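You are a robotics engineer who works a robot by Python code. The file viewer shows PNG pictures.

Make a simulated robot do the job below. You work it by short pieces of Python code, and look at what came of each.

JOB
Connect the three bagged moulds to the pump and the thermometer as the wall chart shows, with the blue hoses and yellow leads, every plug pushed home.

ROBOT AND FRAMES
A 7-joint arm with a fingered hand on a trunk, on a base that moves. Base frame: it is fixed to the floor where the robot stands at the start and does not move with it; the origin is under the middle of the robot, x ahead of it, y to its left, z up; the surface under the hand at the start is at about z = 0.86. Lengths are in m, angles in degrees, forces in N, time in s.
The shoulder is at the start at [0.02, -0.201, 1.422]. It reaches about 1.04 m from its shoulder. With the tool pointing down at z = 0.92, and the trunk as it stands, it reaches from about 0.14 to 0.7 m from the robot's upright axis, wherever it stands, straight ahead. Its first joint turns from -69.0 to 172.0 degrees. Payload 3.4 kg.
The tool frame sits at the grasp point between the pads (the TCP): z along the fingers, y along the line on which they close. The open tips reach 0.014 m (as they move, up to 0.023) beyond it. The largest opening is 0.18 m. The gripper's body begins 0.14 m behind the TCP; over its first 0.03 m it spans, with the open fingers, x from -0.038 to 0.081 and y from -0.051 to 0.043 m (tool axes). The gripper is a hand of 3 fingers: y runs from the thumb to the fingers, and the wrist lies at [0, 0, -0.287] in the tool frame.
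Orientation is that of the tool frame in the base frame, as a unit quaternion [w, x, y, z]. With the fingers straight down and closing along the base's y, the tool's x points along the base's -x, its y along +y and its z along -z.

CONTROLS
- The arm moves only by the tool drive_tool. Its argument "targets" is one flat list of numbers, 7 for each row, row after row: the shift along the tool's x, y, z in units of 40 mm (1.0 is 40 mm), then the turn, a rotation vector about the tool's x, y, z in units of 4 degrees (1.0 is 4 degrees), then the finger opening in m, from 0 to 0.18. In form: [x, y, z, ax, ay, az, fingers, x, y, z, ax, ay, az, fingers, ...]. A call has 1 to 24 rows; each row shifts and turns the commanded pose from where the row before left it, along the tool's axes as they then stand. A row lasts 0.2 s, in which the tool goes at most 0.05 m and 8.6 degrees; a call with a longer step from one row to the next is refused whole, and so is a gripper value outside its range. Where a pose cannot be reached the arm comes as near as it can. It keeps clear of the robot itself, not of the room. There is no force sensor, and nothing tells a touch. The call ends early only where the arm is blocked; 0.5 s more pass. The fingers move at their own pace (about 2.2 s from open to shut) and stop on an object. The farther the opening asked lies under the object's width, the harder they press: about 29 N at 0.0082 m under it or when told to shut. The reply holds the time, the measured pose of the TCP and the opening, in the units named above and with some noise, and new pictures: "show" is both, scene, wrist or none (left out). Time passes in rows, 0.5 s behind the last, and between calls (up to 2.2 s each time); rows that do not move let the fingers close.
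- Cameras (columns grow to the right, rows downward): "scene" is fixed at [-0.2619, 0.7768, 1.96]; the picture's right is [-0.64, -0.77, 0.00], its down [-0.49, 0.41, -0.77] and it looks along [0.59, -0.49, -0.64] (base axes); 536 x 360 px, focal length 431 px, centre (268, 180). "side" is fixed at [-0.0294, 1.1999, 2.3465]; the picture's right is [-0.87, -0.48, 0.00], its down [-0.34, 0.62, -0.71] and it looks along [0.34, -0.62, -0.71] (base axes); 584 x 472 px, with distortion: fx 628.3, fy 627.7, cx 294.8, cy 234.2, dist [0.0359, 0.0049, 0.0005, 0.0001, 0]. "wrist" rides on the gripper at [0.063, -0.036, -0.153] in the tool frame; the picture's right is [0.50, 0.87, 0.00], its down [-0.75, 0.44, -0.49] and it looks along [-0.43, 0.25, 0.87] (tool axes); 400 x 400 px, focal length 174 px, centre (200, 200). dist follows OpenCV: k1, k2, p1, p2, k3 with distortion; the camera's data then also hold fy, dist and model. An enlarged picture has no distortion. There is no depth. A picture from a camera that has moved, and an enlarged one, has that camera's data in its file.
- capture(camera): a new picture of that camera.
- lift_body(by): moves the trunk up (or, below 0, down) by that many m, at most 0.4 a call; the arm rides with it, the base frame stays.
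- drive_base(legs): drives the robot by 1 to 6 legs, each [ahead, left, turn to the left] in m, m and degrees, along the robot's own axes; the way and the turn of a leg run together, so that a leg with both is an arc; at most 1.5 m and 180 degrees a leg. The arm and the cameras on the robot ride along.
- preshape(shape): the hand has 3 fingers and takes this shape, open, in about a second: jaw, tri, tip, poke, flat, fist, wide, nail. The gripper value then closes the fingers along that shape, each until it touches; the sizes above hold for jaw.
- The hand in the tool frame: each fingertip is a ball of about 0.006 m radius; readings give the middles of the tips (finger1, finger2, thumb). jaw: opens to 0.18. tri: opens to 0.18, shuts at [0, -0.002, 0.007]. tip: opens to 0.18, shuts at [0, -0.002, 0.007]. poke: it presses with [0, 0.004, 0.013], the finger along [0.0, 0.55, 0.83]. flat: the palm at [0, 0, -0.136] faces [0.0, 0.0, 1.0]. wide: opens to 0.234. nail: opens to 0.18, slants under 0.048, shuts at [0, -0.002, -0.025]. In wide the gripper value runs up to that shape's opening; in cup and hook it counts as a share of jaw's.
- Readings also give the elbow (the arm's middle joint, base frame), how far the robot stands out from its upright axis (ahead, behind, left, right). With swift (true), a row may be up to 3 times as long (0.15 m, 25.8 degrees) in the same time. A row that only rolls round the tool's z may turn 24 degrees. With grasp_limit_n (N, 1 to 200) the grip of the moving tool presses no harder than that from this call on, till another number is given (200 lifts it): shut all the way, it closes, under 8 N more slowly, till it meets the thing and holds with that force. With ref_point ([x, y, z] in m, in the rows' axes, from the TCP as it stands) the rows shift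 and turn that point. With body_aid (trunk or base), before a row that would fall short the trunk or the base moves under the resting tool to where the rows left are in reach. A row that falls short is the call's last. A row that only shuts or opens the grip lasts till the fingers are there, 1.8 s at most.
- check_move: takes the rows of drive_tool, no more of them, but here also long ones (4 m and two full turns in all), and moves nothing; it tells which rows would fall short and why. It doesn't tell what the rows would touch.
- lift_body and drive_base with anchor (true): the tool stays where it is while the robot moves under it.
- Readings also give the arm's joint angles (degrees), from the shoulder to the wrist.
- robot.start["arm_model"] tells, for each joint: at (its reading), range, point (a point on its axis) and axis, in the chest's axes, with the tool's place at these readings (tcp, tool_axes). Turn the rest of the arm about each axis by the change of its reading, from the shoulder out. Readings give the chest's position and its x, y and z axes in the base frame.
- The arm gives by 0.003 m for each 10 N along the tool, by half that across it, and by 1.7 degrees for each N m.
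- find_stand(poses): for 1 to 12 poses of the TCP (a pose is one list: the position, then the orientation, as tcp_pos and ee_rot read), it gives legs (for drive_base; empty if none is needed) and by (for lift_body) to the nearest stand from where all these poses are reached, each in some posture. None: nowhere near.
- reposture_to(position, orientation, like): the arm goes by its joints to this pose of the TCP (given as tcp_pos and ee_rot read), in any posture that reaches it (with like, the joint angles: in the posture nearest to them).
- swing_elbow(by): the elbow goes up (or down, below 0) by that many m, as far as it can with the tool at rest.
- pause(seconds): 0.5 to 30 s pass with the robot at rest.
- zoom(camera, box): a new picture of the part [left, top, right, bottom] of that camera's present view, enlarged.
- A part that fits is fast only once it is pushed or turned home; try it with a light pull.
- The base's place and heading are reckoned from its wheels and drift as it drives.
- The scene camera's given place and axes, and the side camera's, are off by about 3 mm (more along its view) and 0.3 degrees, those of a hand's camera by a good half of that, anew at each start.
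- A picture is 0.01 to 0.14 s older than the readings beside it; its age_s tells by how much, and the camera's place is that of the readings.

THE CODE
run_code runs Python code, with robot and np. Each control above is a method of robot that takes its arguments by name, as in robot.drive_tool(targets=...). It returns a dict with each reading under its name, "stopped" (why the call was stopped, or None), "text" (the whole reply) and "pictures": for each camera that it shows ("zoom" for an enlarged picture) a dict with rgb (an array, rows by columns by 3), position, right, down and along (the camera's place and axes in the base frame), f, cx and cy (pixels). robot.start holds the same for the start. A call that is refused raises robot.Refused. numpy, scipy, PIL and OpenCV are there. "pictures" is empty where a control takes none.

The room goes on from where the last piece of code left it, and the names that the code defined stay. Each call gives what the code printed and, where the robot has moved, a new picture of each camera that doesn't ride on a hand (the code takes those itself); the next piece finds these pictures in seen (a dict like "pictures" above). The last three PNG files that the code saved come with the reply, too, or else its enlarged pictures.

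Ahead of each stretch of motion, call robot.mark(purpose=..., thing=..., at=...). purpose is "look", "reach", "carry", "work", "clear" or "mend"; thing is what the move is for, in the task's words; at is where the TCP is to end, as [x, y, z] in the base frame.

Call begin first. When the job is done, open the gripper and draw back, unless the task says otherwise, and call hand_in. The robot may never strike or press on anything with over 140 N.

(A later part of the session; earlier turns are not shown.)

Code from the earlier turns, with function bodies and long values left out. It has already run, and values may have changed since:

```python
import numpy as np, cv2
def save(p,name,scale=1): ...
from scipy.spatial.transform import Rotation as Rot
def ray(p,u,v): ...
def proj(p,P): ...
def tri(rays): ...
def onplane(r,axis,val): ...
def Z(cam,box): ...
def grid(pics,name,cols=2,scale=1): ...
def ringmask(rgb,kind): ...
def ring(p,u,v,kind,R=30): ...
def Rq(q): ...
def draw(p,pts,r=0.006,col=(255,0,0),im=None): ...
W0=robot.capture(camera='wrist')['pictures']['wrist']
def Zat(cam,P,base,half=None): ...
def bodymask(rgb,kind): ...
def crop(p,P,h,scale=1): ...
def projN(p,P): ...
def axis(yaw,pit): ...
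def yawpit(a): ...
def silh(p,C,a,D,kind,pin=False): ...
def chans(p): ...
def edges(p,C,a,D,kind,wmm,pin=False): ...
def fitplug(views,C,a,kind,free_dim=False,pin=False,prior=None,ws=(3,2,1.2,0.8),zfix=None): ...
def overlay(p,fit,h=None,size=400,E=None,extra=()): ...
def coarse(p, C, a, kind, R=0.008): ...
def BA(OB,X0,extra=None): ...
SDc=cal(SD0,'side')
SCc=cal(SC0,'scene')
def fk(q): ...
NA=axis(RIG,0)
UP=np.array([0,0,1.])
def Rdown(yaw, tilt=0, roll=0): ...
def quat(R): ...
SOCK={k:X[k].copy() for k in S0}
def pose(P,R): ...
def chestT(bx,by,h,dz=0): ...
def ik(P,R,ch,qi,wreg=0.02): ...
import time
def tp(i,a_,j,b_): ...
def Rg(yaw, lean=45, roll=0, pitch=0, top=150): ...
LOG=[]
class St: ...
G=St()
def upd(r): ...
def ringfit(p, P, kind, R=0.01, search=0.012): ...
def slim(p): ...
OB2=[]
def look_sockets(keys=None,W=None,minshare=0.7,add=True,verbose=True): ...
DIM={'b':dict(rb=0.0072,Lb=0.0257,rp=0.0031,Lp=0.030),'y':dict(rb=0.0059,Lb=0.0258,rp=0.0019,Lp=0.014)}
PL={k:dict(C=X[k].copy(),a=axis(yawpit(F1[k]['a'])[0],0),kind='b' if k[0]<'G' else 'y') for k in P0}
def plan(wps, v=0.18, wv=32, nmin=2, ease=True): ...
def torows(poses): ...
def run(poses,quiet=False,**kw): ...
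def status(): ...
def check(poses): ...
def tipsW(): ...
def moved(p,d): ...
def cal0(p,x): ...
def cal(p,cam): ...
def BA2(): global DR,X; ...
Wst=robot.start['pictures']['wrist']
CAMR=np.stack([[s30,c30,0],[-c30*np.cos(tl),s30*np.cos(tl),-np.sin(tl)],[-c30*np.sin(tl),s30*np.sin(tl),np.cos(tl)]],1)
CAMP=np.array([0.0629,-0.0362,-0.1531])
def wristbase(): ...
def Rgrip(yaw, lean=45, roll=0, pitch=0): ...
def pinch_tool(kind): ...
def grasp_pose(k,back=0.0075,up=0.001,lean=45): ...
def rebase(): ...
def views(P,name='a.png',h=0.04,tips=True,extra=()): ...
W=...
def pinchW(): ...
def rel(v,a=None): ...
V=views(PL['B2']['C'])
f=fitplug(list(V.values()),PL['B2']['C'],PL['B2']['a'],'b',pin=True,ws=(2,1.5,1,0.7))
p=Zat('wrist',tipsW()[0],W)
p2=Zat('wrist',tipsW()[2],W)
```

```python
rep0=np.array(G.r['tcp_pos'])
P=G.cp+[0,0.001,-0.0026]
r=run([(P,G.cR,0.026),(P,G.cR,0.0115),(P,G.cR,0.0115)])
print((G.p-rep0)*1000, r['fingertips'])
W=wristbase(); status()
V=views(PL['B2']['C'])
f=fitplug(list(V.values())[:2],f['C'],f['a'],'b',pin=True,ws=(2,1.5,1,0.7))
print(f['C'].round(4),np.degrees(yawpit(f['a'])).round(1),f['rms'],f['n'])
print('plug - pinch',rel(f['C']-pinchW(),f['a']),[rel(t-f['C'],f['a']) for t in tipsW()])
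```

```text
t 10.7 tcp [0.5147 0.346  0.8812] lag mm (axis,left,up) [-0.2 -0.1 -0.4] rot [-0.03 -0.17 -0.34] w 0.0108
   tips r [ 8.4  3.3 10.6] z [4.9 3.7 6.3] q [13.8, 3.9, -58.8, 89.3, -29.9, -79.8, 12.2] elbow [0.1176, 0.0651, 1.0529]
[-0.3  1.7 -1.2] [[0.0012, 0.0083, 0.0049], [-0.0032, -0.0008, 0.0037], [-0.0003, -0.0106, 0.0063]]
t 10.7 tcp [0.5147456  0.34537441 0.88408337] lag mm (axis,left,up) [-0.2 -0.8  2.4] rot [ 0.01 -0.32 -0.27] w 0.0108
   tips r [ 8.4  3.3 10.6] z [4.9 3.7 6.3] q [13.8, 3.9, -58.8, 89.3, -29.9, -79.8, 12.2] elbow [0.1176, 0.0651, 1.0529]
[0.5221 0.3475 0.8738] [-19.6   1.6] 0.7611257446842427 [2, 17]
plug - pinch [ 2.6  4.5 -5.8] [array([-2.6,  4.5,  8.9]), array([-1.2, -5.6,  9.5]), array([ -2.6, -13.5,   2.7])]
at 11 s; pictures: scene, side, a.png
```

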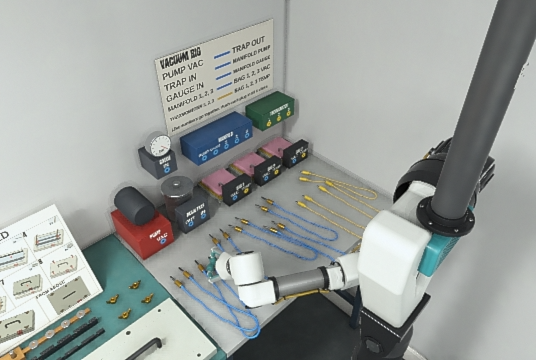

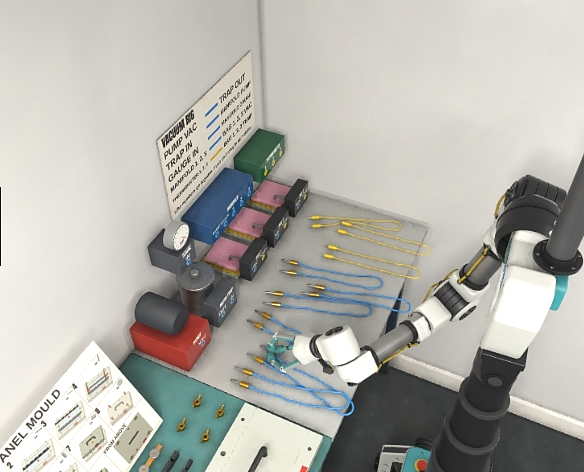

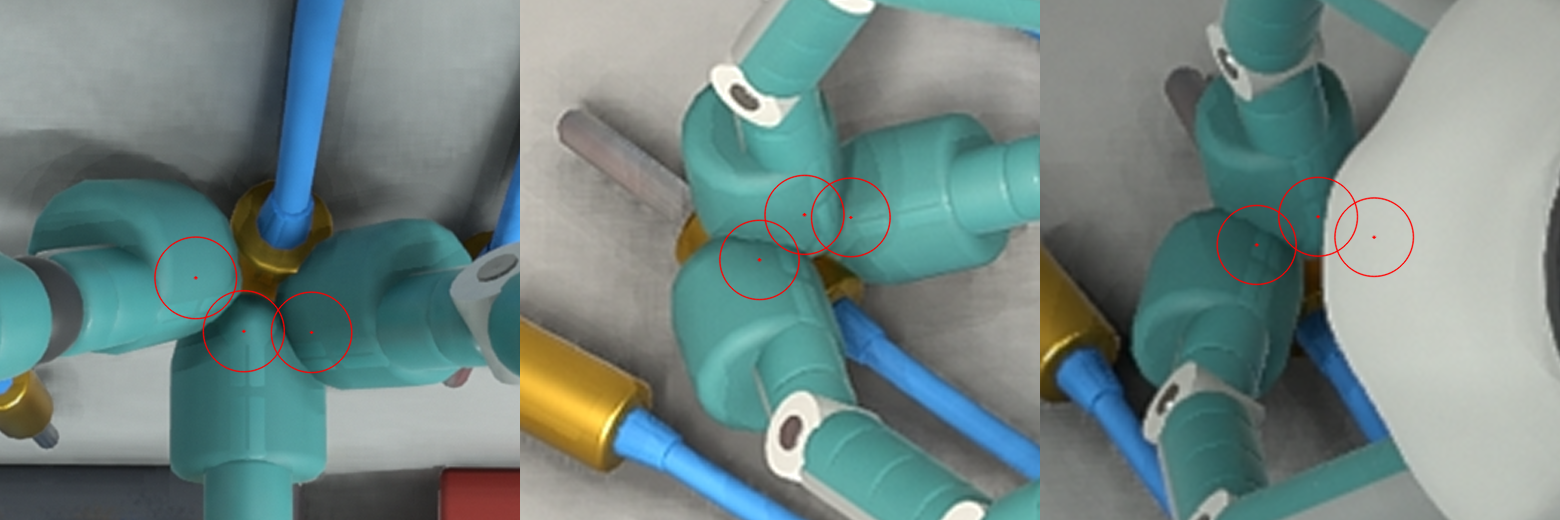

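```python
z1=cal(Zat('side',G.p-0.04*G.R[:,2],SDc),'side'); z2=cal(Zat('scene',G.p-0.04*G.R[:,2],SCc),'scene')
grid([z1,z2],'a.png',2,1.4)
save(W,'b.png',2)
# hover pose (picture c.png of before): joints of finger2 and finger1 by their planes
l=LOG[1]; print(l['tcp_pos'])
Wh=OB2[-1][1]; M=np.stack([Wh['right'],Wh['down'],Wh['along']],1); Rh=M@CAMR.T; ph=Wh['position']-Rh@CAMP
ctr=np.array(l['tcp_pos'])-0.04*Rq(l['ee_rot'])[:,2]
uv=proj(SDc,ctr); zz=cal(Z('side',[uv[0]-584/12,uv[1]-472/12,uv[0]+584/12,uv[1]+472/12]),'side')
for n,az,tg,(u,v) in [('f2j3',150,-0.0065,(251,222)),('f2j2',150,-0.007,(315,178)),('f1j3',30,-0.0065,(315,443)),('f1j2',30,-0.007,(396,467))]:
    o,d=ray(zz,u/1.3,v/1.3); o=Rh.T@(o-ph); d=Rh.T@d; a_=np.radians(az); e=np.array([np.cos(a_),np.sin(a_),0]); t_=np.array([-e[1],e[0],0])
    tg=abs(tg)*np.sign(o@t_); P=o+d*(tg-o@t_)/(d@t_); print(n,round(P@e,4),round(P[2],4))
```

```text
[0.4874, 0.3451, 0.9131]
f2j3 0.0487 -0.0219
f2j2 0.0608 -0.0719
f1j3 0.0488 -0.0233
f1j2 0.0618 -0.0725
at 11 s; pictures: a.png, b.png
```

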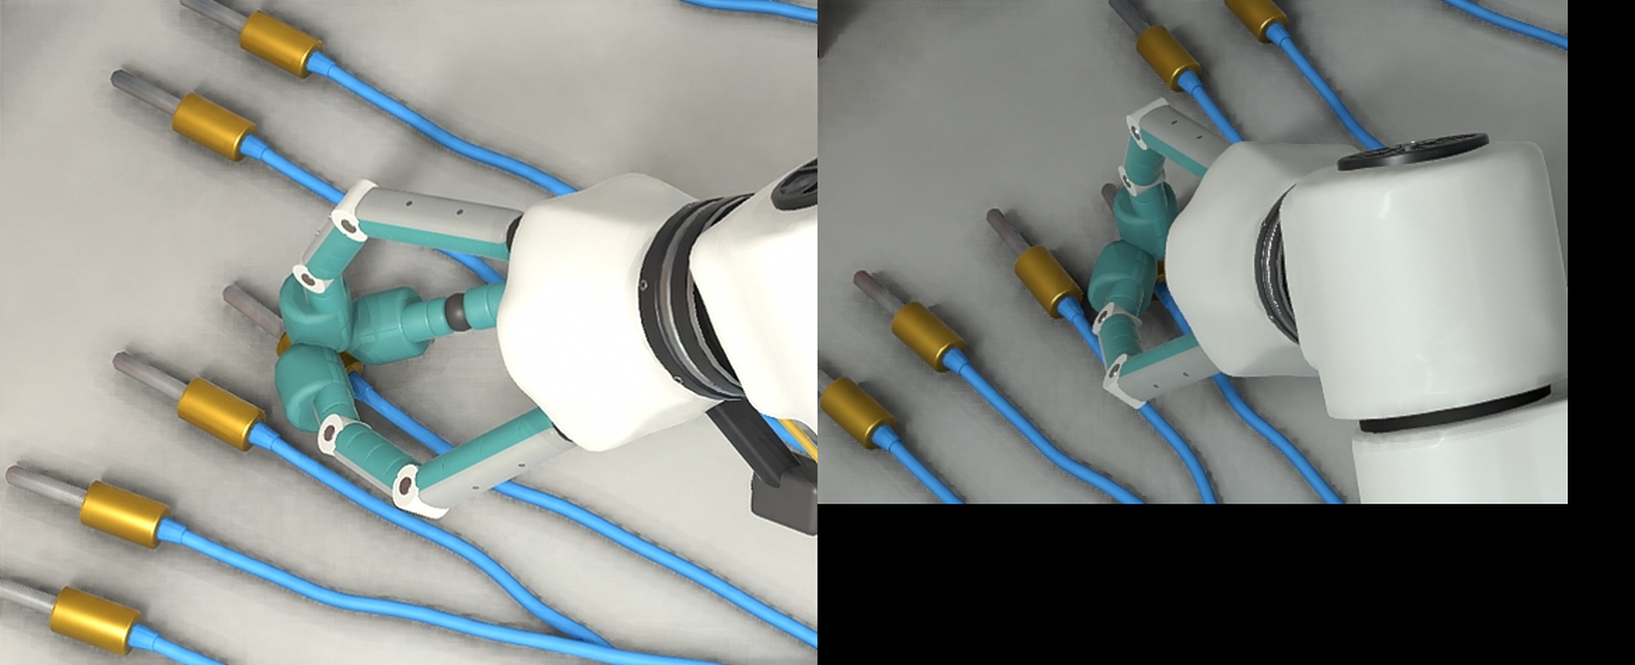

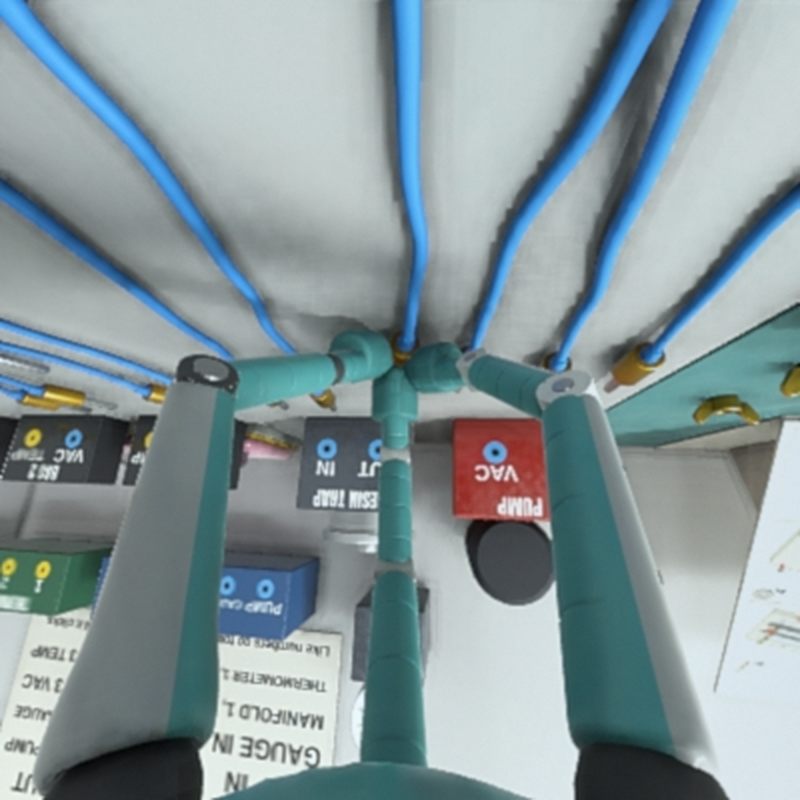

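```python
robot.mark(purpose='mend',thing='blue hose plug for TRAP OUT',at=[float(x) for x in G.cp])
r=run([(G.cp,G.cR,0.028),(G.cp,G.cR,0.028)])
print(r['fingertips'])
W=wristbase(); status()
V=views(PL['B2']['C'])
def fit3(V,C,a,kind,use=('wrist','side','scene'),yaws=(0,),R=0.006,show='b.png',**kw):
    vs=[V[c] for c in use]; best=None
    for dy in yaws:
        a_=Rot.from_euler('z',dy,degrees=True).apply(a)
        f=fitplug(vs,C,a_,kind,pin=True,ws=(3,2,1.5,1,0.7),**kw)
        f['score']=sum(f['n'])/(0.5+f['rms'])
        if best is None or f['score']>best['score']: best=f
    f=best
    print('C',f['C'].round(4),'yaw,pitch',np.degrees(yawpit(f['a'])).round(1),'rms',round(f['rms'],2),f['n'])
    print('plug - pinch',rel(f['C']-pinchW(),f['a']),'tips',[rel(t-f['C'],f['a']) for t in tipsW()])
    if show: grid([overlay(p,f,size=480) for p in V.values()],show,3)
    return f
f=fit3(V,PL['B2']['C'],PL['B2']['a'],'b',yaws=(0,-8,-15))
```

```text
t 11.7 tcp [0.5155 0.3453 0.879 ] lag mm (axis,left,up) [ 0.5 -0.9 -2.6] rot [-0.1  -0.28 -0.25] w 0.0298
   tips r [20.1 19.6 20.9] z [6.1 7.  6.1] q [13.8, 4.0, -58.8, 89.1, -29.8, -79.7, 12.2] elbow [0.1176, 0.064, 1.049]
[[0.0171, 0.0106, 0.0061], [-0.0167, 0.0102, 0.007], [-0.0001, -0.0209, 0.0061]]
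t 11.7 tcp [0.51546651 0.34424386 0.88142695] lag mm (axis,left,up) [ 0.4 -2.  -0.2] rot [-0.18 -0.14 -0.28] w 0.0298
   tips r [20.1 19.6 20.9] z [6.1 7.  6.1] q [13.8, 4.0, -58.8, 89.1, -29.8, -79.7, 12.2] elbow [0.1176, 0.064, 1.049]
C [0.524  0.3426 0.8693] yaw,pitch [-8.3  0.5] rms 0.79 [58, 49, 32]
plug - pinch [11.3  0.5 -0.9] tips [array([-12.4,  17.4,   0.5]), array([10.1,  2.7, 21. ]), array([-10.2, -18.4,   1.3])]
at 12 s; pictures: scene, side, a.png, b.png
```

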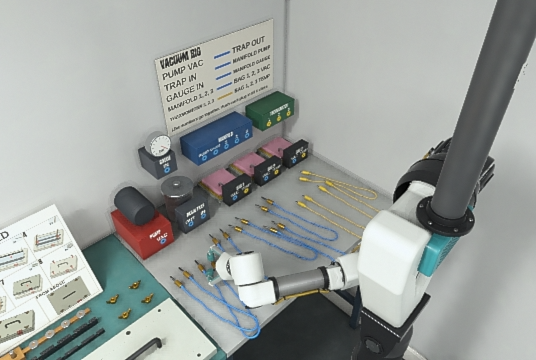

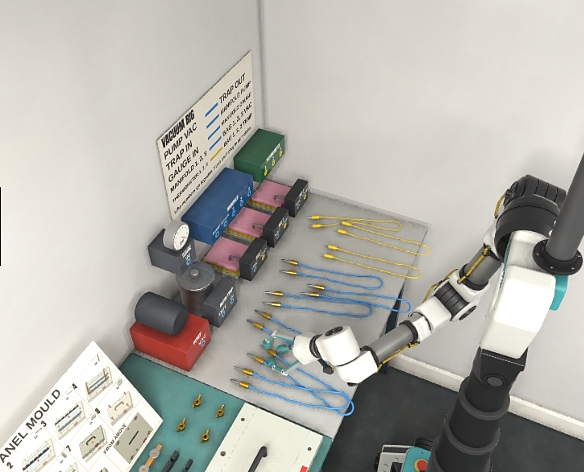

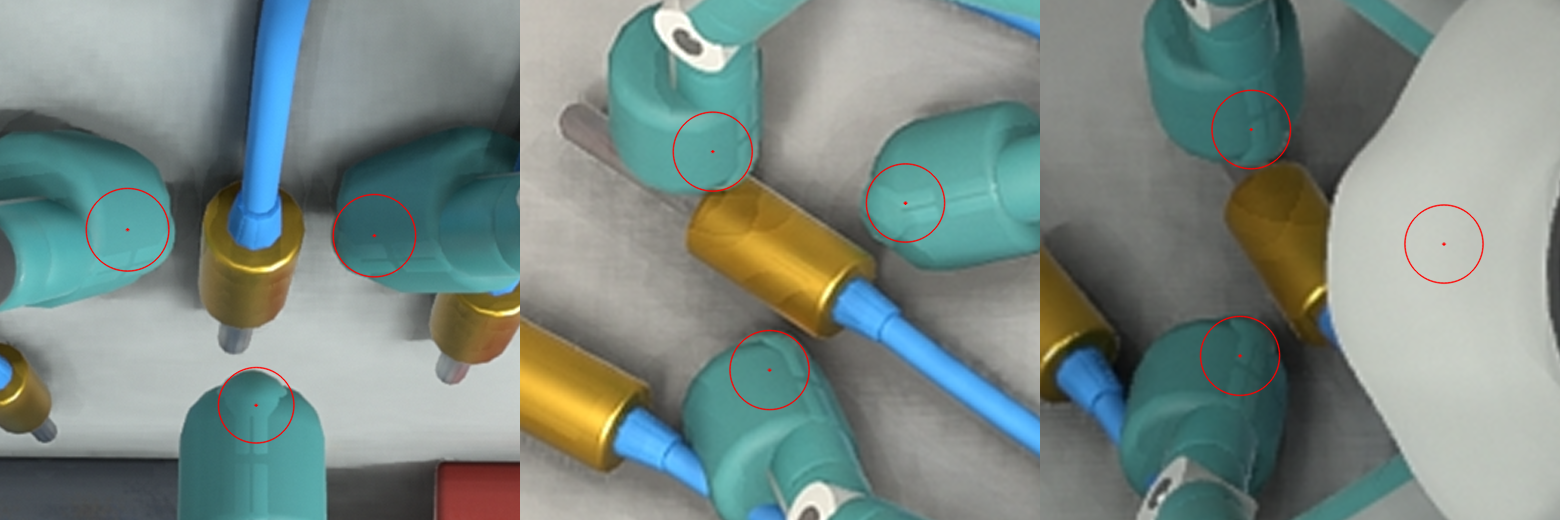

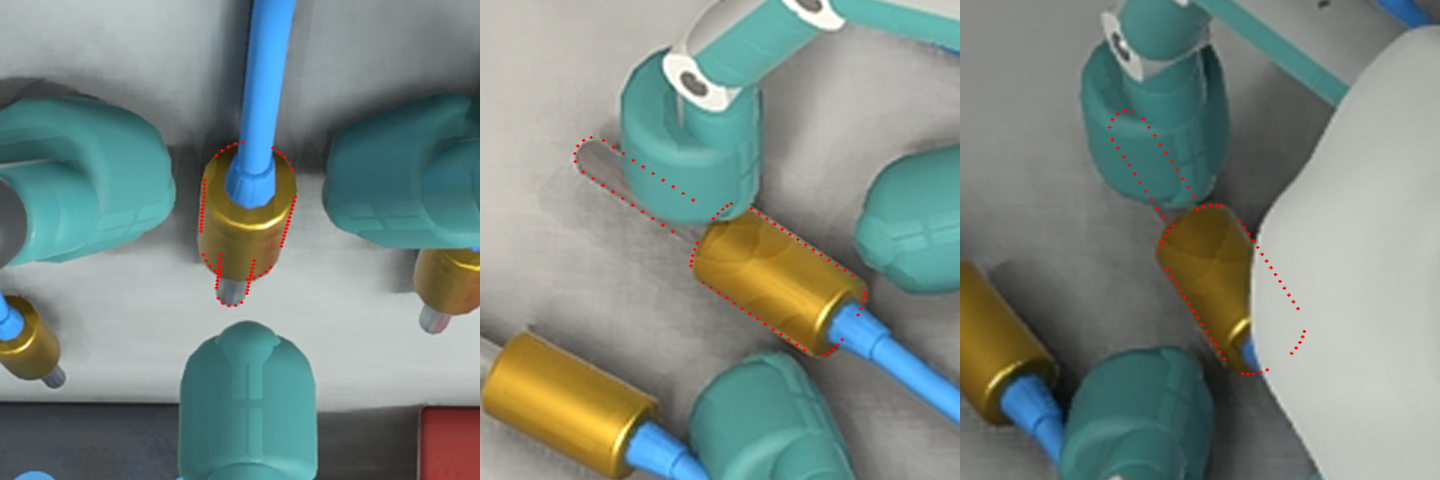

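```python
def about(pivot,dR,dP):
    # new commanded pose: turn by dR about pivot (measured frame), then shift
    off=G.cp-G.p
    return pivot+off+dR@(G.p-pivot)+dP, dR@G.cR
dR=Rot.from_euler('z',-6.5,degrees=True).as_matrix()
P,R=about(pinchW(),dR,0.002*f['a']+np.array([0,0.0005,-0.0034]))
r=run(plan([(P,R,0.0225)],v=0.05,nmin=3)+[(P,R,0.0225)])
r=run([(P,R,0.006),(P,R,0.006)],grasp_limit_n=5)
print(r['fingertips'])
W=wristbase(); status()
V=views(f['C'])
f=fit3(V,f['C'],f['a'],'b',use=('wrist','side'))
```

```text
t 13.1 tcp [0.5167 0.3453 0.8791] lag mm (axis,left,up) [-0.3 -0.7  0.8] rot [ 0.05 -0.27 -0.47] w 0.0231
   tips r [18.3 18.6 17.2] z [7.4 7.1 7.4] q [14.3, 0.2, -57.7, 84.6, -32.4, -82.7, 16.9] elbow [0.1195, 0.0906, 1.052]
t 14.2 tcp [0.5184 0.3435 0.8766] lag mm (axis,left,up) [ 1.3 -2.7 -1.7] rot [-0.   -0.23 -0.34] w 0.014
   tips r [14.2 10.1 11.7] z [6.7 6.  7.3] q [14.3, 0.3, -57.7, 84.5, -32.3, -82.6, 16.9] elbow [0.118, 0.0913, 1.0499]
[[0.0112, 0.0087, 0.0067], [-0.0085, 0.0054, 0.006], [0.0002, -0.0117, 0.0073]]
t 14.2 tcp [0.51579418 0.3450398  0.88001502] lag mm (axis,left,up) [-1.2 -0.9  1.7] rot [ 0.04 -0.24 -0.31] w 0.014
   tips r [14.2 10.1 11.7] z [6.7 6.  7.3] q [14.3, 0.3, -57.7, 84.5, -32.3, -82.6, 16.9] elbow [0.118, 0.0913, 1.0499]
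C [0.525  0.3445 0.8705] yaw,pitch [-9.2  1.1] rms 0.63 [31, 38]
plug - pinch [ 8.1 -0.3 -0.7] tips [array([-7.9, 11.9,  0.7]), array([ 2.4, -0.7, 12.4]), array([ -8.4, -11.3,   0.6])]
at 14 s; pictures: scene, side, a.png, b.png
```

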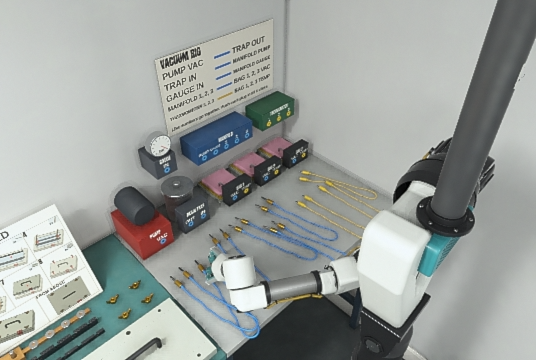

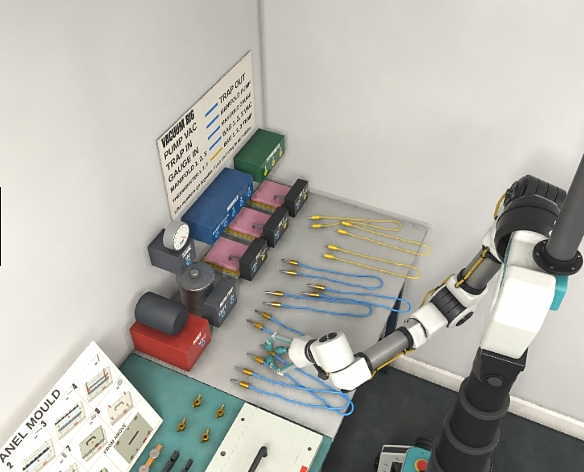

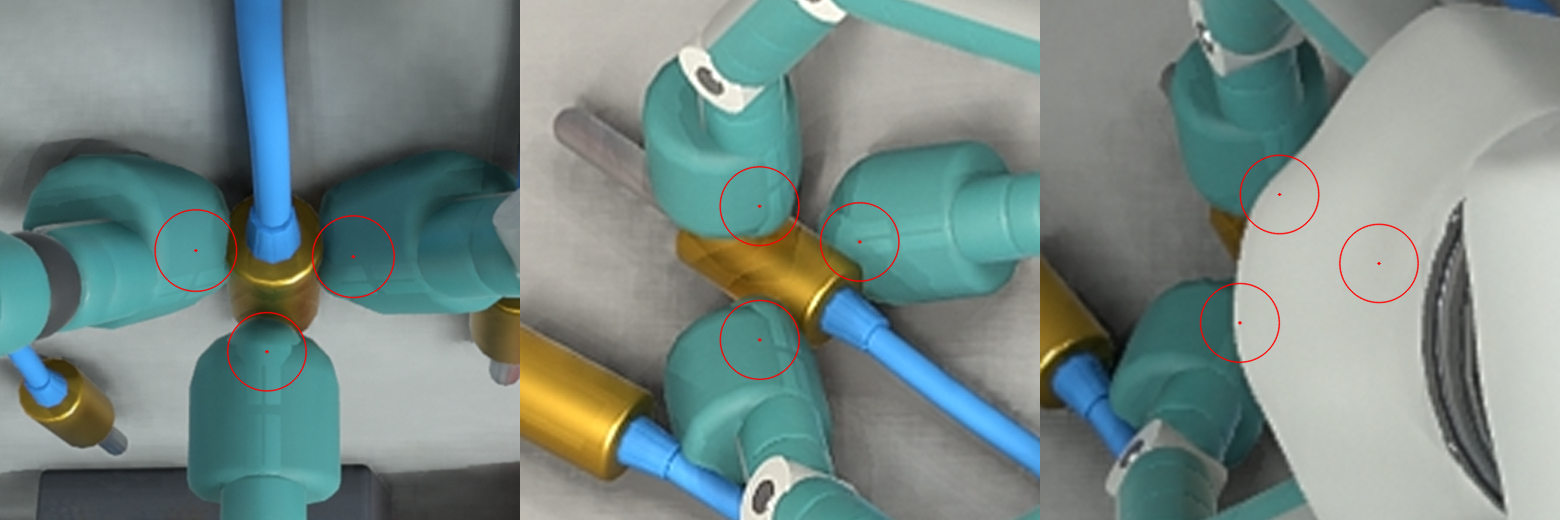

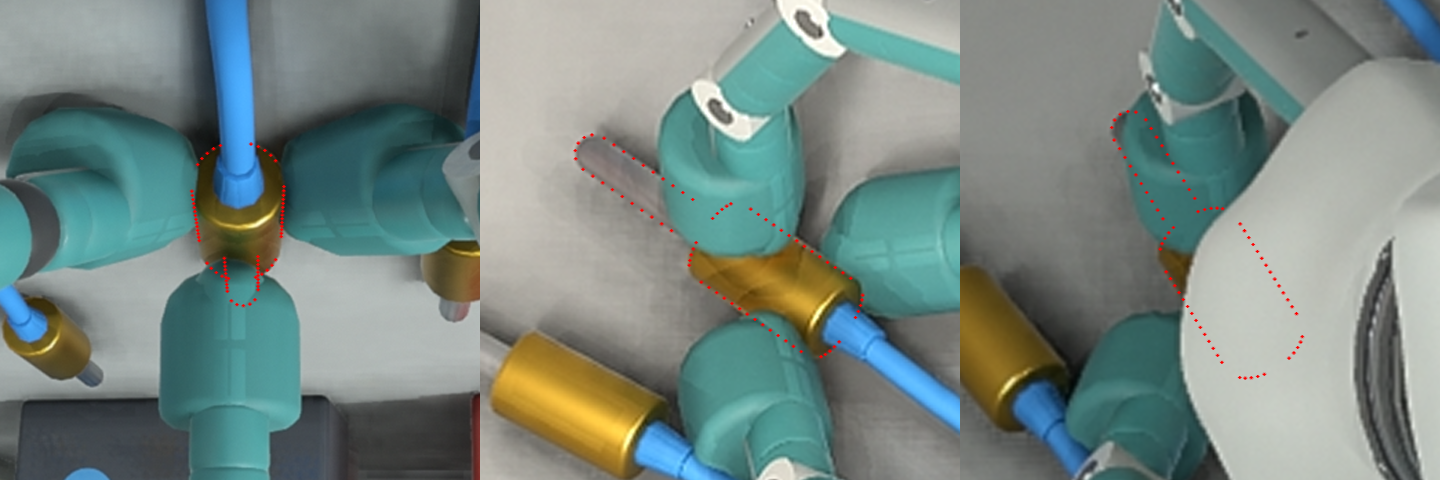

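```python
def inhand(f): return dict(C=G.R.T@(f['C']-G.p),a=G.R.T@f['a'],kind=f['kind'])
H=inhand(f); print(H)
def held(): return G.p+G.R@H['C'],G.R@H['a']
R1=Rot.from_euler('z',9,degrees=True).as_matrix()@G.cR
P1=G.cp+[0.05,-0.015,0.036]
robot.mark(purpose='carry',thing='blue hose plug for TRAP OUT',at=[0.68,0.312,0.905])
r=run(plan([(G.cp+[0,0,0.016],G.cR,0.006),(P1,R1,0.006)],v=0.05)+[(P1,R1,0.006)])
print(r['fingertips'])
W=wristbase(); status()
C,a_=held()
V=views(C)
f=fit3(V,C,a_,'b',use=('wrist','side'))
```

```text
{'C': array([0.0010112 , 0.00110878, 0.0131546 ]), 'a': array([-0.61174373,  0.37489873,  0.69657774]), 'kind': 'b'}
t 16.6 tcp [0.566  0.3304 0.9119] lag mm (axis,left,up) [-1.  -0.6 -2.4] rot [-0.1   0.02 -0.41] w 0.0139
   tips r [13.8  8.  11.7] z [6.9 6.6 7.3] q [18.5, 5.9, -55.5, 90.8, -23.2, -78.8, 5.8] elbow [0.1508, 0.0569, 1.0633]
[[0.0117, 0.0074, 0.0069], [-0.0067, 0.0044, 0.0066], [0.0002, -0.0117, 0.0073]]
t 16.6 tcp [0.56599641 0.32947096 0.9139372 ] lag mm (axis,left,up) [-1.1 -1.5 -0.3] rot [-0.13  0.02 -0.31] w 0.0139
   tips r [13.8  8.  11.7] z [6.9 6.6 7.3] q [18.5, 5.9, -55.5, 90.8, -23.2, -78.8, 5.8] elbow [0.1508, 0.0569, 1.0633]
C [0.5777 0.3302 0.9023] yaw,pitch [0.8 0.6] rms 0.65 [21, 35]
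plug - pinch [11.1 -0.1 -2.3] tips [array([-11. ,  11.3,   1.9]), array([-1.3, -0.5, 12.6]), array([-11.2, -11. ,   2.7])]
at 17 s; pictures: scene, side, a.png, b.png
```

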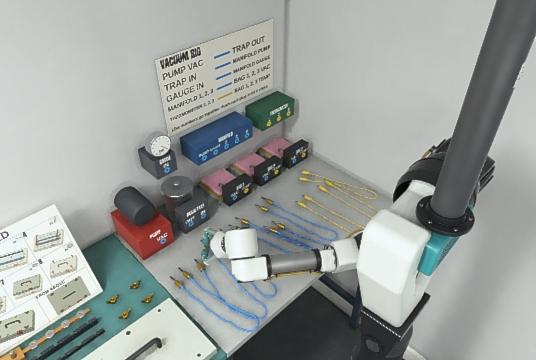

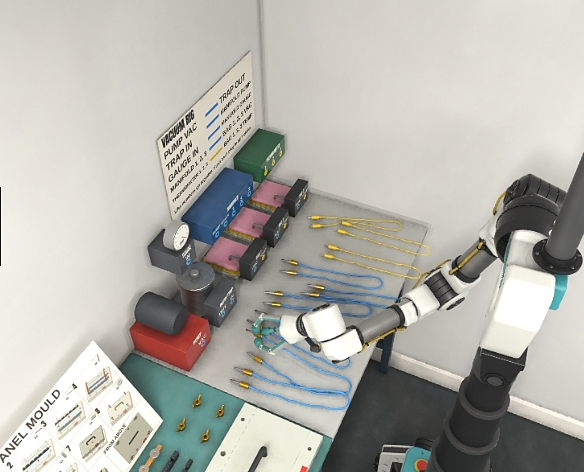

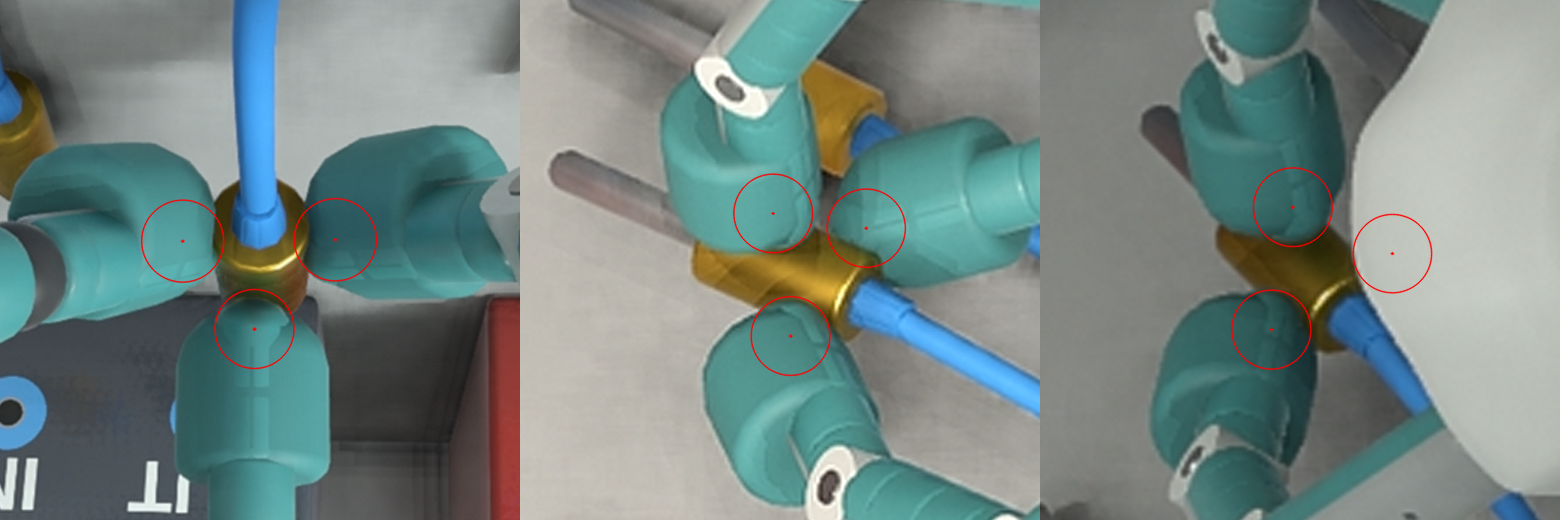

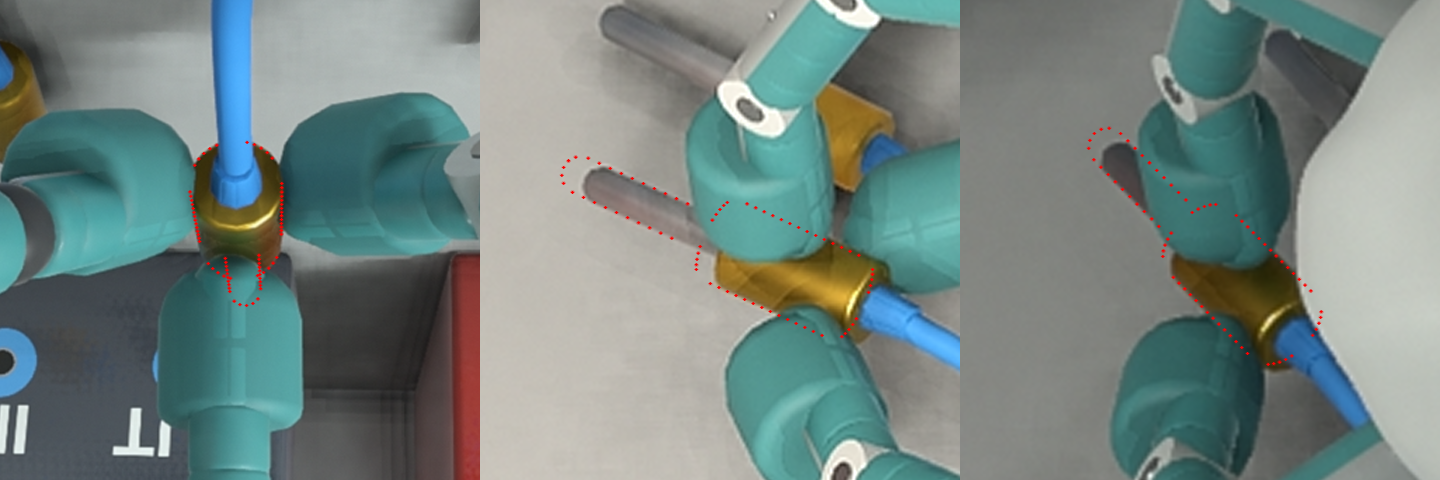

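```python
def inliers(f,vs):
    sc_=0;cnt=[]
    for p in vs:
        e=edges(p,f['C'],f['a'],f['D'],f['kind'],1.0,True); c=0
        if e:
            pts,_,_=silh(p,f['C'],f['a'],f['D'],f['kind'],True); uv=projN(p,pts[[k[0] for k in e]])
            r=((uv-np.array([k[1] for k in e]))*np.array([k[2] for k in e])).sum(1)
            mm=np.abs(r)/(p['f']/((f['C']-p['position'])@p['along']))*1000
            c=(np.exp(-(mm/0.45)**2)*np.array([[1,1.5,1,3][k[3]] for k in e])).sum()
        sc_+=c;cnt.append(round(float(c)))
    return sc_,cnt
def fit3(V,C,a,kind,use=('wrist','side','scene'),yaws=(0,),shifts=(-3,0,3),pits=(0,),show='b.png',ws=(2,1.5,1,0.7),extra=(),**kw):
    vs=[V[c] for c in use]; best=None
    for dy in yaws:
      for dp in pits:
        for s_ in shifts:
            y,p_=yawpit(a); a_=axis(y+np.radians(dy),p_+np.radians(dp))
            f=fitplug(vs,C+a*s_/1000,a_,kind,pin=True,ws=ws,**kw)
            f['score'],f['cnt']=inliers(f,vs)
            if best is None or f['score']>best['score']: best=f
    f=best
    print('C',f['C'].round(4),'yaw,pitch',np.degrees(yawpit(f['a'])).round(1),'rms',round(f['rms'],2),f['n'],f['cnt'])
    print('plug - pinch',rel(f['C']-pinchW(),f['a']),'top',rel(tipsW()[1]-f['C'],f['a']))
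    if show: grid([overlay(p,f,size=480,extra=extra) for p in V.values()],show,3)
    return f
C,a_=held()
t=time.time(); f=fit3(V,C,a_,'b',pits=(0,-6)); print(time.time()-t); print(inhand(f),H)
```

```text
C [0.5739 0.3304 0.9036] yaw,pitch [ 0.4 -1.8] rms 0.78 [23, 40, 24] [21, 44, 28]
plug - pinch [ 7.3  0.1 -0.6] top [ 2.1 -0.7 11.4]
3.499021530151367
{'C': array([0.00222973, 0.00044999, 0.01280244]), 'a': array([-0.57756821,  0.36895772,  0.72820681]), 'kind': 'b'} {'C': array([0.0010112 , 0.00110878, 0.0131546 ]), 'a': array([-0.61174373,  0.37489873,  0.69657774]), 'kind': 'b'}
at 17 s; pictures: b.png
```

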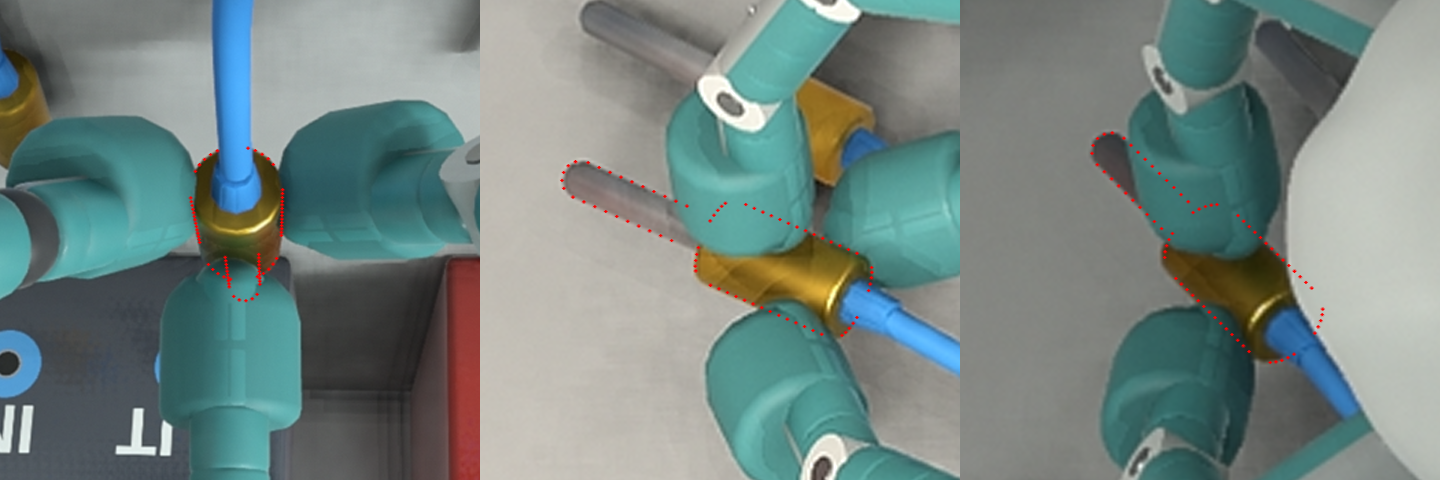

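```python
H=inhand(f)
def tipof(C,a,kind): return C+a*(DIM[kind]['Lb']/2+DIM[kind]['Lp'])
def minrot(a,b):
    y0,p0_=yawpit(a); y1,p1=yawpit(b)
    return (Rot.from_euler('z',y1)*Rot.from_euler('y',-(p1-p0_))*Rot.from_euler('z',-y0)).as_matrix()
def aim(S,gap,ax=None):
    C,a=held(); T=tipof(C,a,H['kind'])
    return about(T,minrot(a,NA if ax is None else ax),S-gap*NA-T)
o,ims,W=look_sockets(['pump','tin','v1','y1','mp','mg','gauge'])
P,R=aim(SOCK['tout'],0.008)
r=run(plan([(P,R,0.004)],v=0.06)+[(P,R,0.004)],grasp_limit_n=9)
print(r['fingertips'])
W=wristbase(); status()
C,a_=held()
V=views(C+0.015*NA,extra=[SOCK['tout']],h=0.045)
f=fit3(V,C,a_,'b',pits=(0,-6),extra=[SOCK['tout']])
print('tip - socket',rel(tipof(f['C'],f['a'],'b')-SOCK['tout'])); print(inhand(f))
o,ims,W=look_sockets(['pump','tin','tout','v1','y1','mp','mg','gauge'])
```

```text
pump share 1.0 scale 1.009 off mm [-0.1 -0.6 -1. ]
tin share 1.0 scale 1.008 off mm [-0.3 -0.2 -0.9]
y1 share 1.0 scale 1.01 off mm [ 0.   0.1 -0.4]
mp share 1.0 scale 1.006 off mm [ 0.3  0.1 -1. ]
t 19.2 tcp [0.6461 0.3093 0.9071] lag mm (axis,left,up) [-0.7 -1.  -1.7] rot [ 0.05 -0.11 -0.34] w 0.0148
   tips r [13.8  6.9 12. ] z [6.9 5.  5.4] q [24.3, 8.5, -52.8, 82.7, -17.6, -67.8, 2.4] elbow [0.1908, 0.041, 1.0785]
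[[0.0117, 0.0074, 0.0069], [-0.0057, 0.0039, 0.005], [0.0003, -0.012, 0.0054]]
t 19.2 tcp [0.64546445 0.30950072 0.90987115] lag mm (axis,left,up) [-1.3 -0.7  1.1] rot [ 0.08 -0.1  -0.3 ] w 0.0148
   tips r [13.8  6.9 12. ] z [6.9 5.  5.4] q [24.3, 8.5, -52.8, 82.7, -17.6, -67.8, 2.4] elbow [0.1908, 0.041, 1.0785]
C [0.6535 0.3105 0.8985] yaw,pitch [ 2.1 -6.9] rms 0.69 [23, 39, 24] [21, 47, 24]
plug - pinch [ 8.2 -0.  -1.5] top [-1.3 -0.1 12.9]
tip - socket [-8.6 -1.2 -5.1]
{'C': array([ 0.00290131, -0.00048736,  0.01367203]), 'a': array([-0.51059661,  0.29369318,  0.80810607]), 'kind': 'b'}
tin share 0.23 scale 1.112 off mm [-2.5 -2.4 -6.3]
v1 share 1.0 scale 1.009 off mm [0.4 0.4 0.3]
y1 share 1.0 scale 1.008 off mm [0.5 0.3 0.4]
mp share 0.19 scale 0.999 off mm [ 5.3  7.6 -8.7]
at 19 s; pictures: scene, side, a.png, b.png
```

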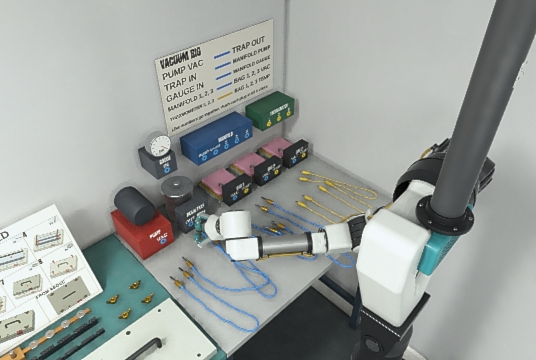

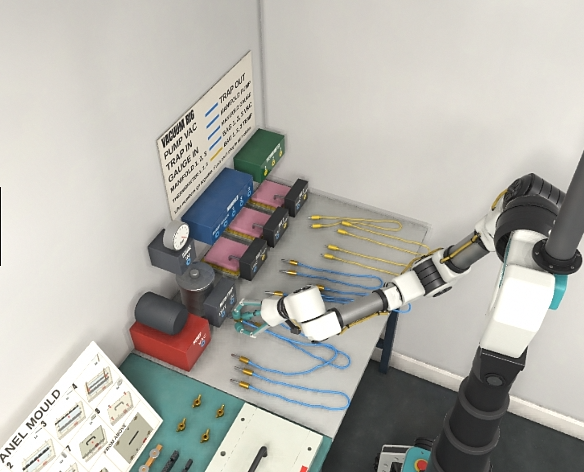

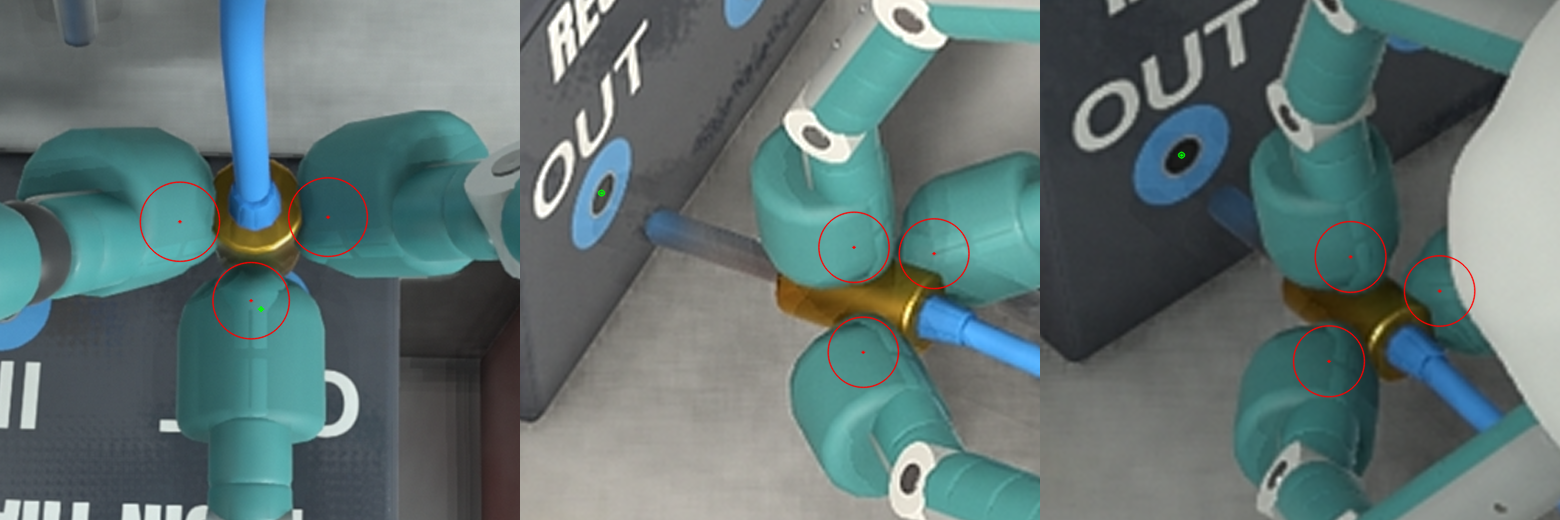

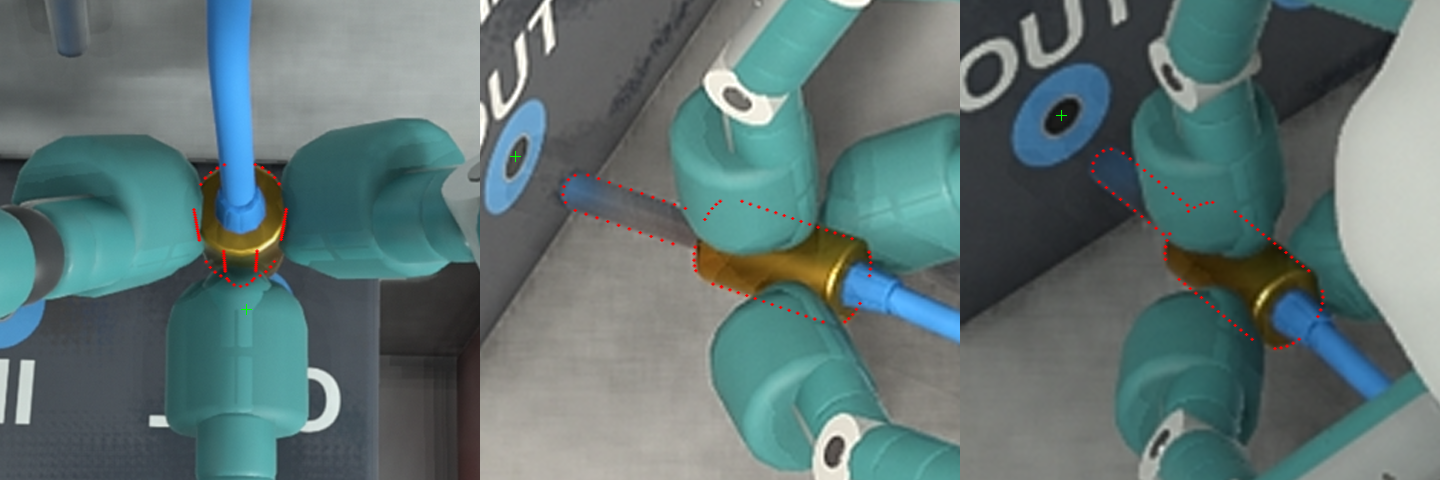

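```python
H=inhand(f)
P,R=aim(SOCK['tout'],0.002)
r=run(plan([(P,R,0.004)],v=0.03,wv=15)+[(P,R,0.004)])
print(r['fingertips'])
W=wristbase(); status()
C,a_=held()
V=views(C+0.015*NA,extra=[SOCK['tout']],h=0.045,tips=False)
f=fit3(V,C,a_,'b',pits=(0,-3),extra=[SOCK['tout']])
print('tip - socket',rel(tipof(f['C'],f['a'],'b')-SOCK['tout'])); print(inhand(f))
o,ims,W=look_sockets(['pump','tin','tout','v1','y1','mp','mg','gauge'])
```

```text
t 20.4 tcp [0.6508 0.3093 0.9059] lag mm (axis,left,up) [-1.  -0.7 -1.7] rot [-0.14  0.16 -0.13] w 0.0148
   tips r [13.8  6.9 12. ] z [6.9 5.  5.4] q [22.5, 10.3, -54.4, 81.2, -25.5, -60.7, 7.4] elbow [0.1753, 0.0286, 1.0722]
[[0.0117, 0.0074, 0.0069], [-0.0057, 0.0039, 0.005], [0.0003, -0.012, 0.0054]]
t 20.4 tcp [0.64865765 0.30847747 0.908755  ] lag mm (axis,left,up) [-3.2 -1.3  1.1] rot [-0.21  0.17 -0.23] w 0.0148
   tips r [13.8  6.9 12. ] z [6.9 5.  5.4] q [22.5, 10.3, -54.4, 81.2, -25.5, -60.7, 7.4] elbow [0.1753, 0.0286, 1.0722]
C [0.6629 0.3105 0.8974] yaw,pitch [6.1 1.8] rms 0.82 [26, 34, 29] [27, 33, 24]
plug - pinch [13.  -0.1 -3. ] top [-5.8 -0.2 14.1]
tip - socket [1.  1.2 0.3]
{'C': array([0.00125398, 0.00093553, 0.01823982]), 'a': array([-0.51965962,  0.33686998,  0.78515762]), 'kind': 'b'}
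tin share 0.31 scale 1.132 off mm [-0.1 -0.9  0.3]
v1 share 1.0 scale 1.011 off mm [-0.6 -0.8  0.3]
mp share 0.44 scale 1.031 off mm [-0.6 -1.   0.4]
at 20 s; pictures: scene, side, a.png, b.png
```

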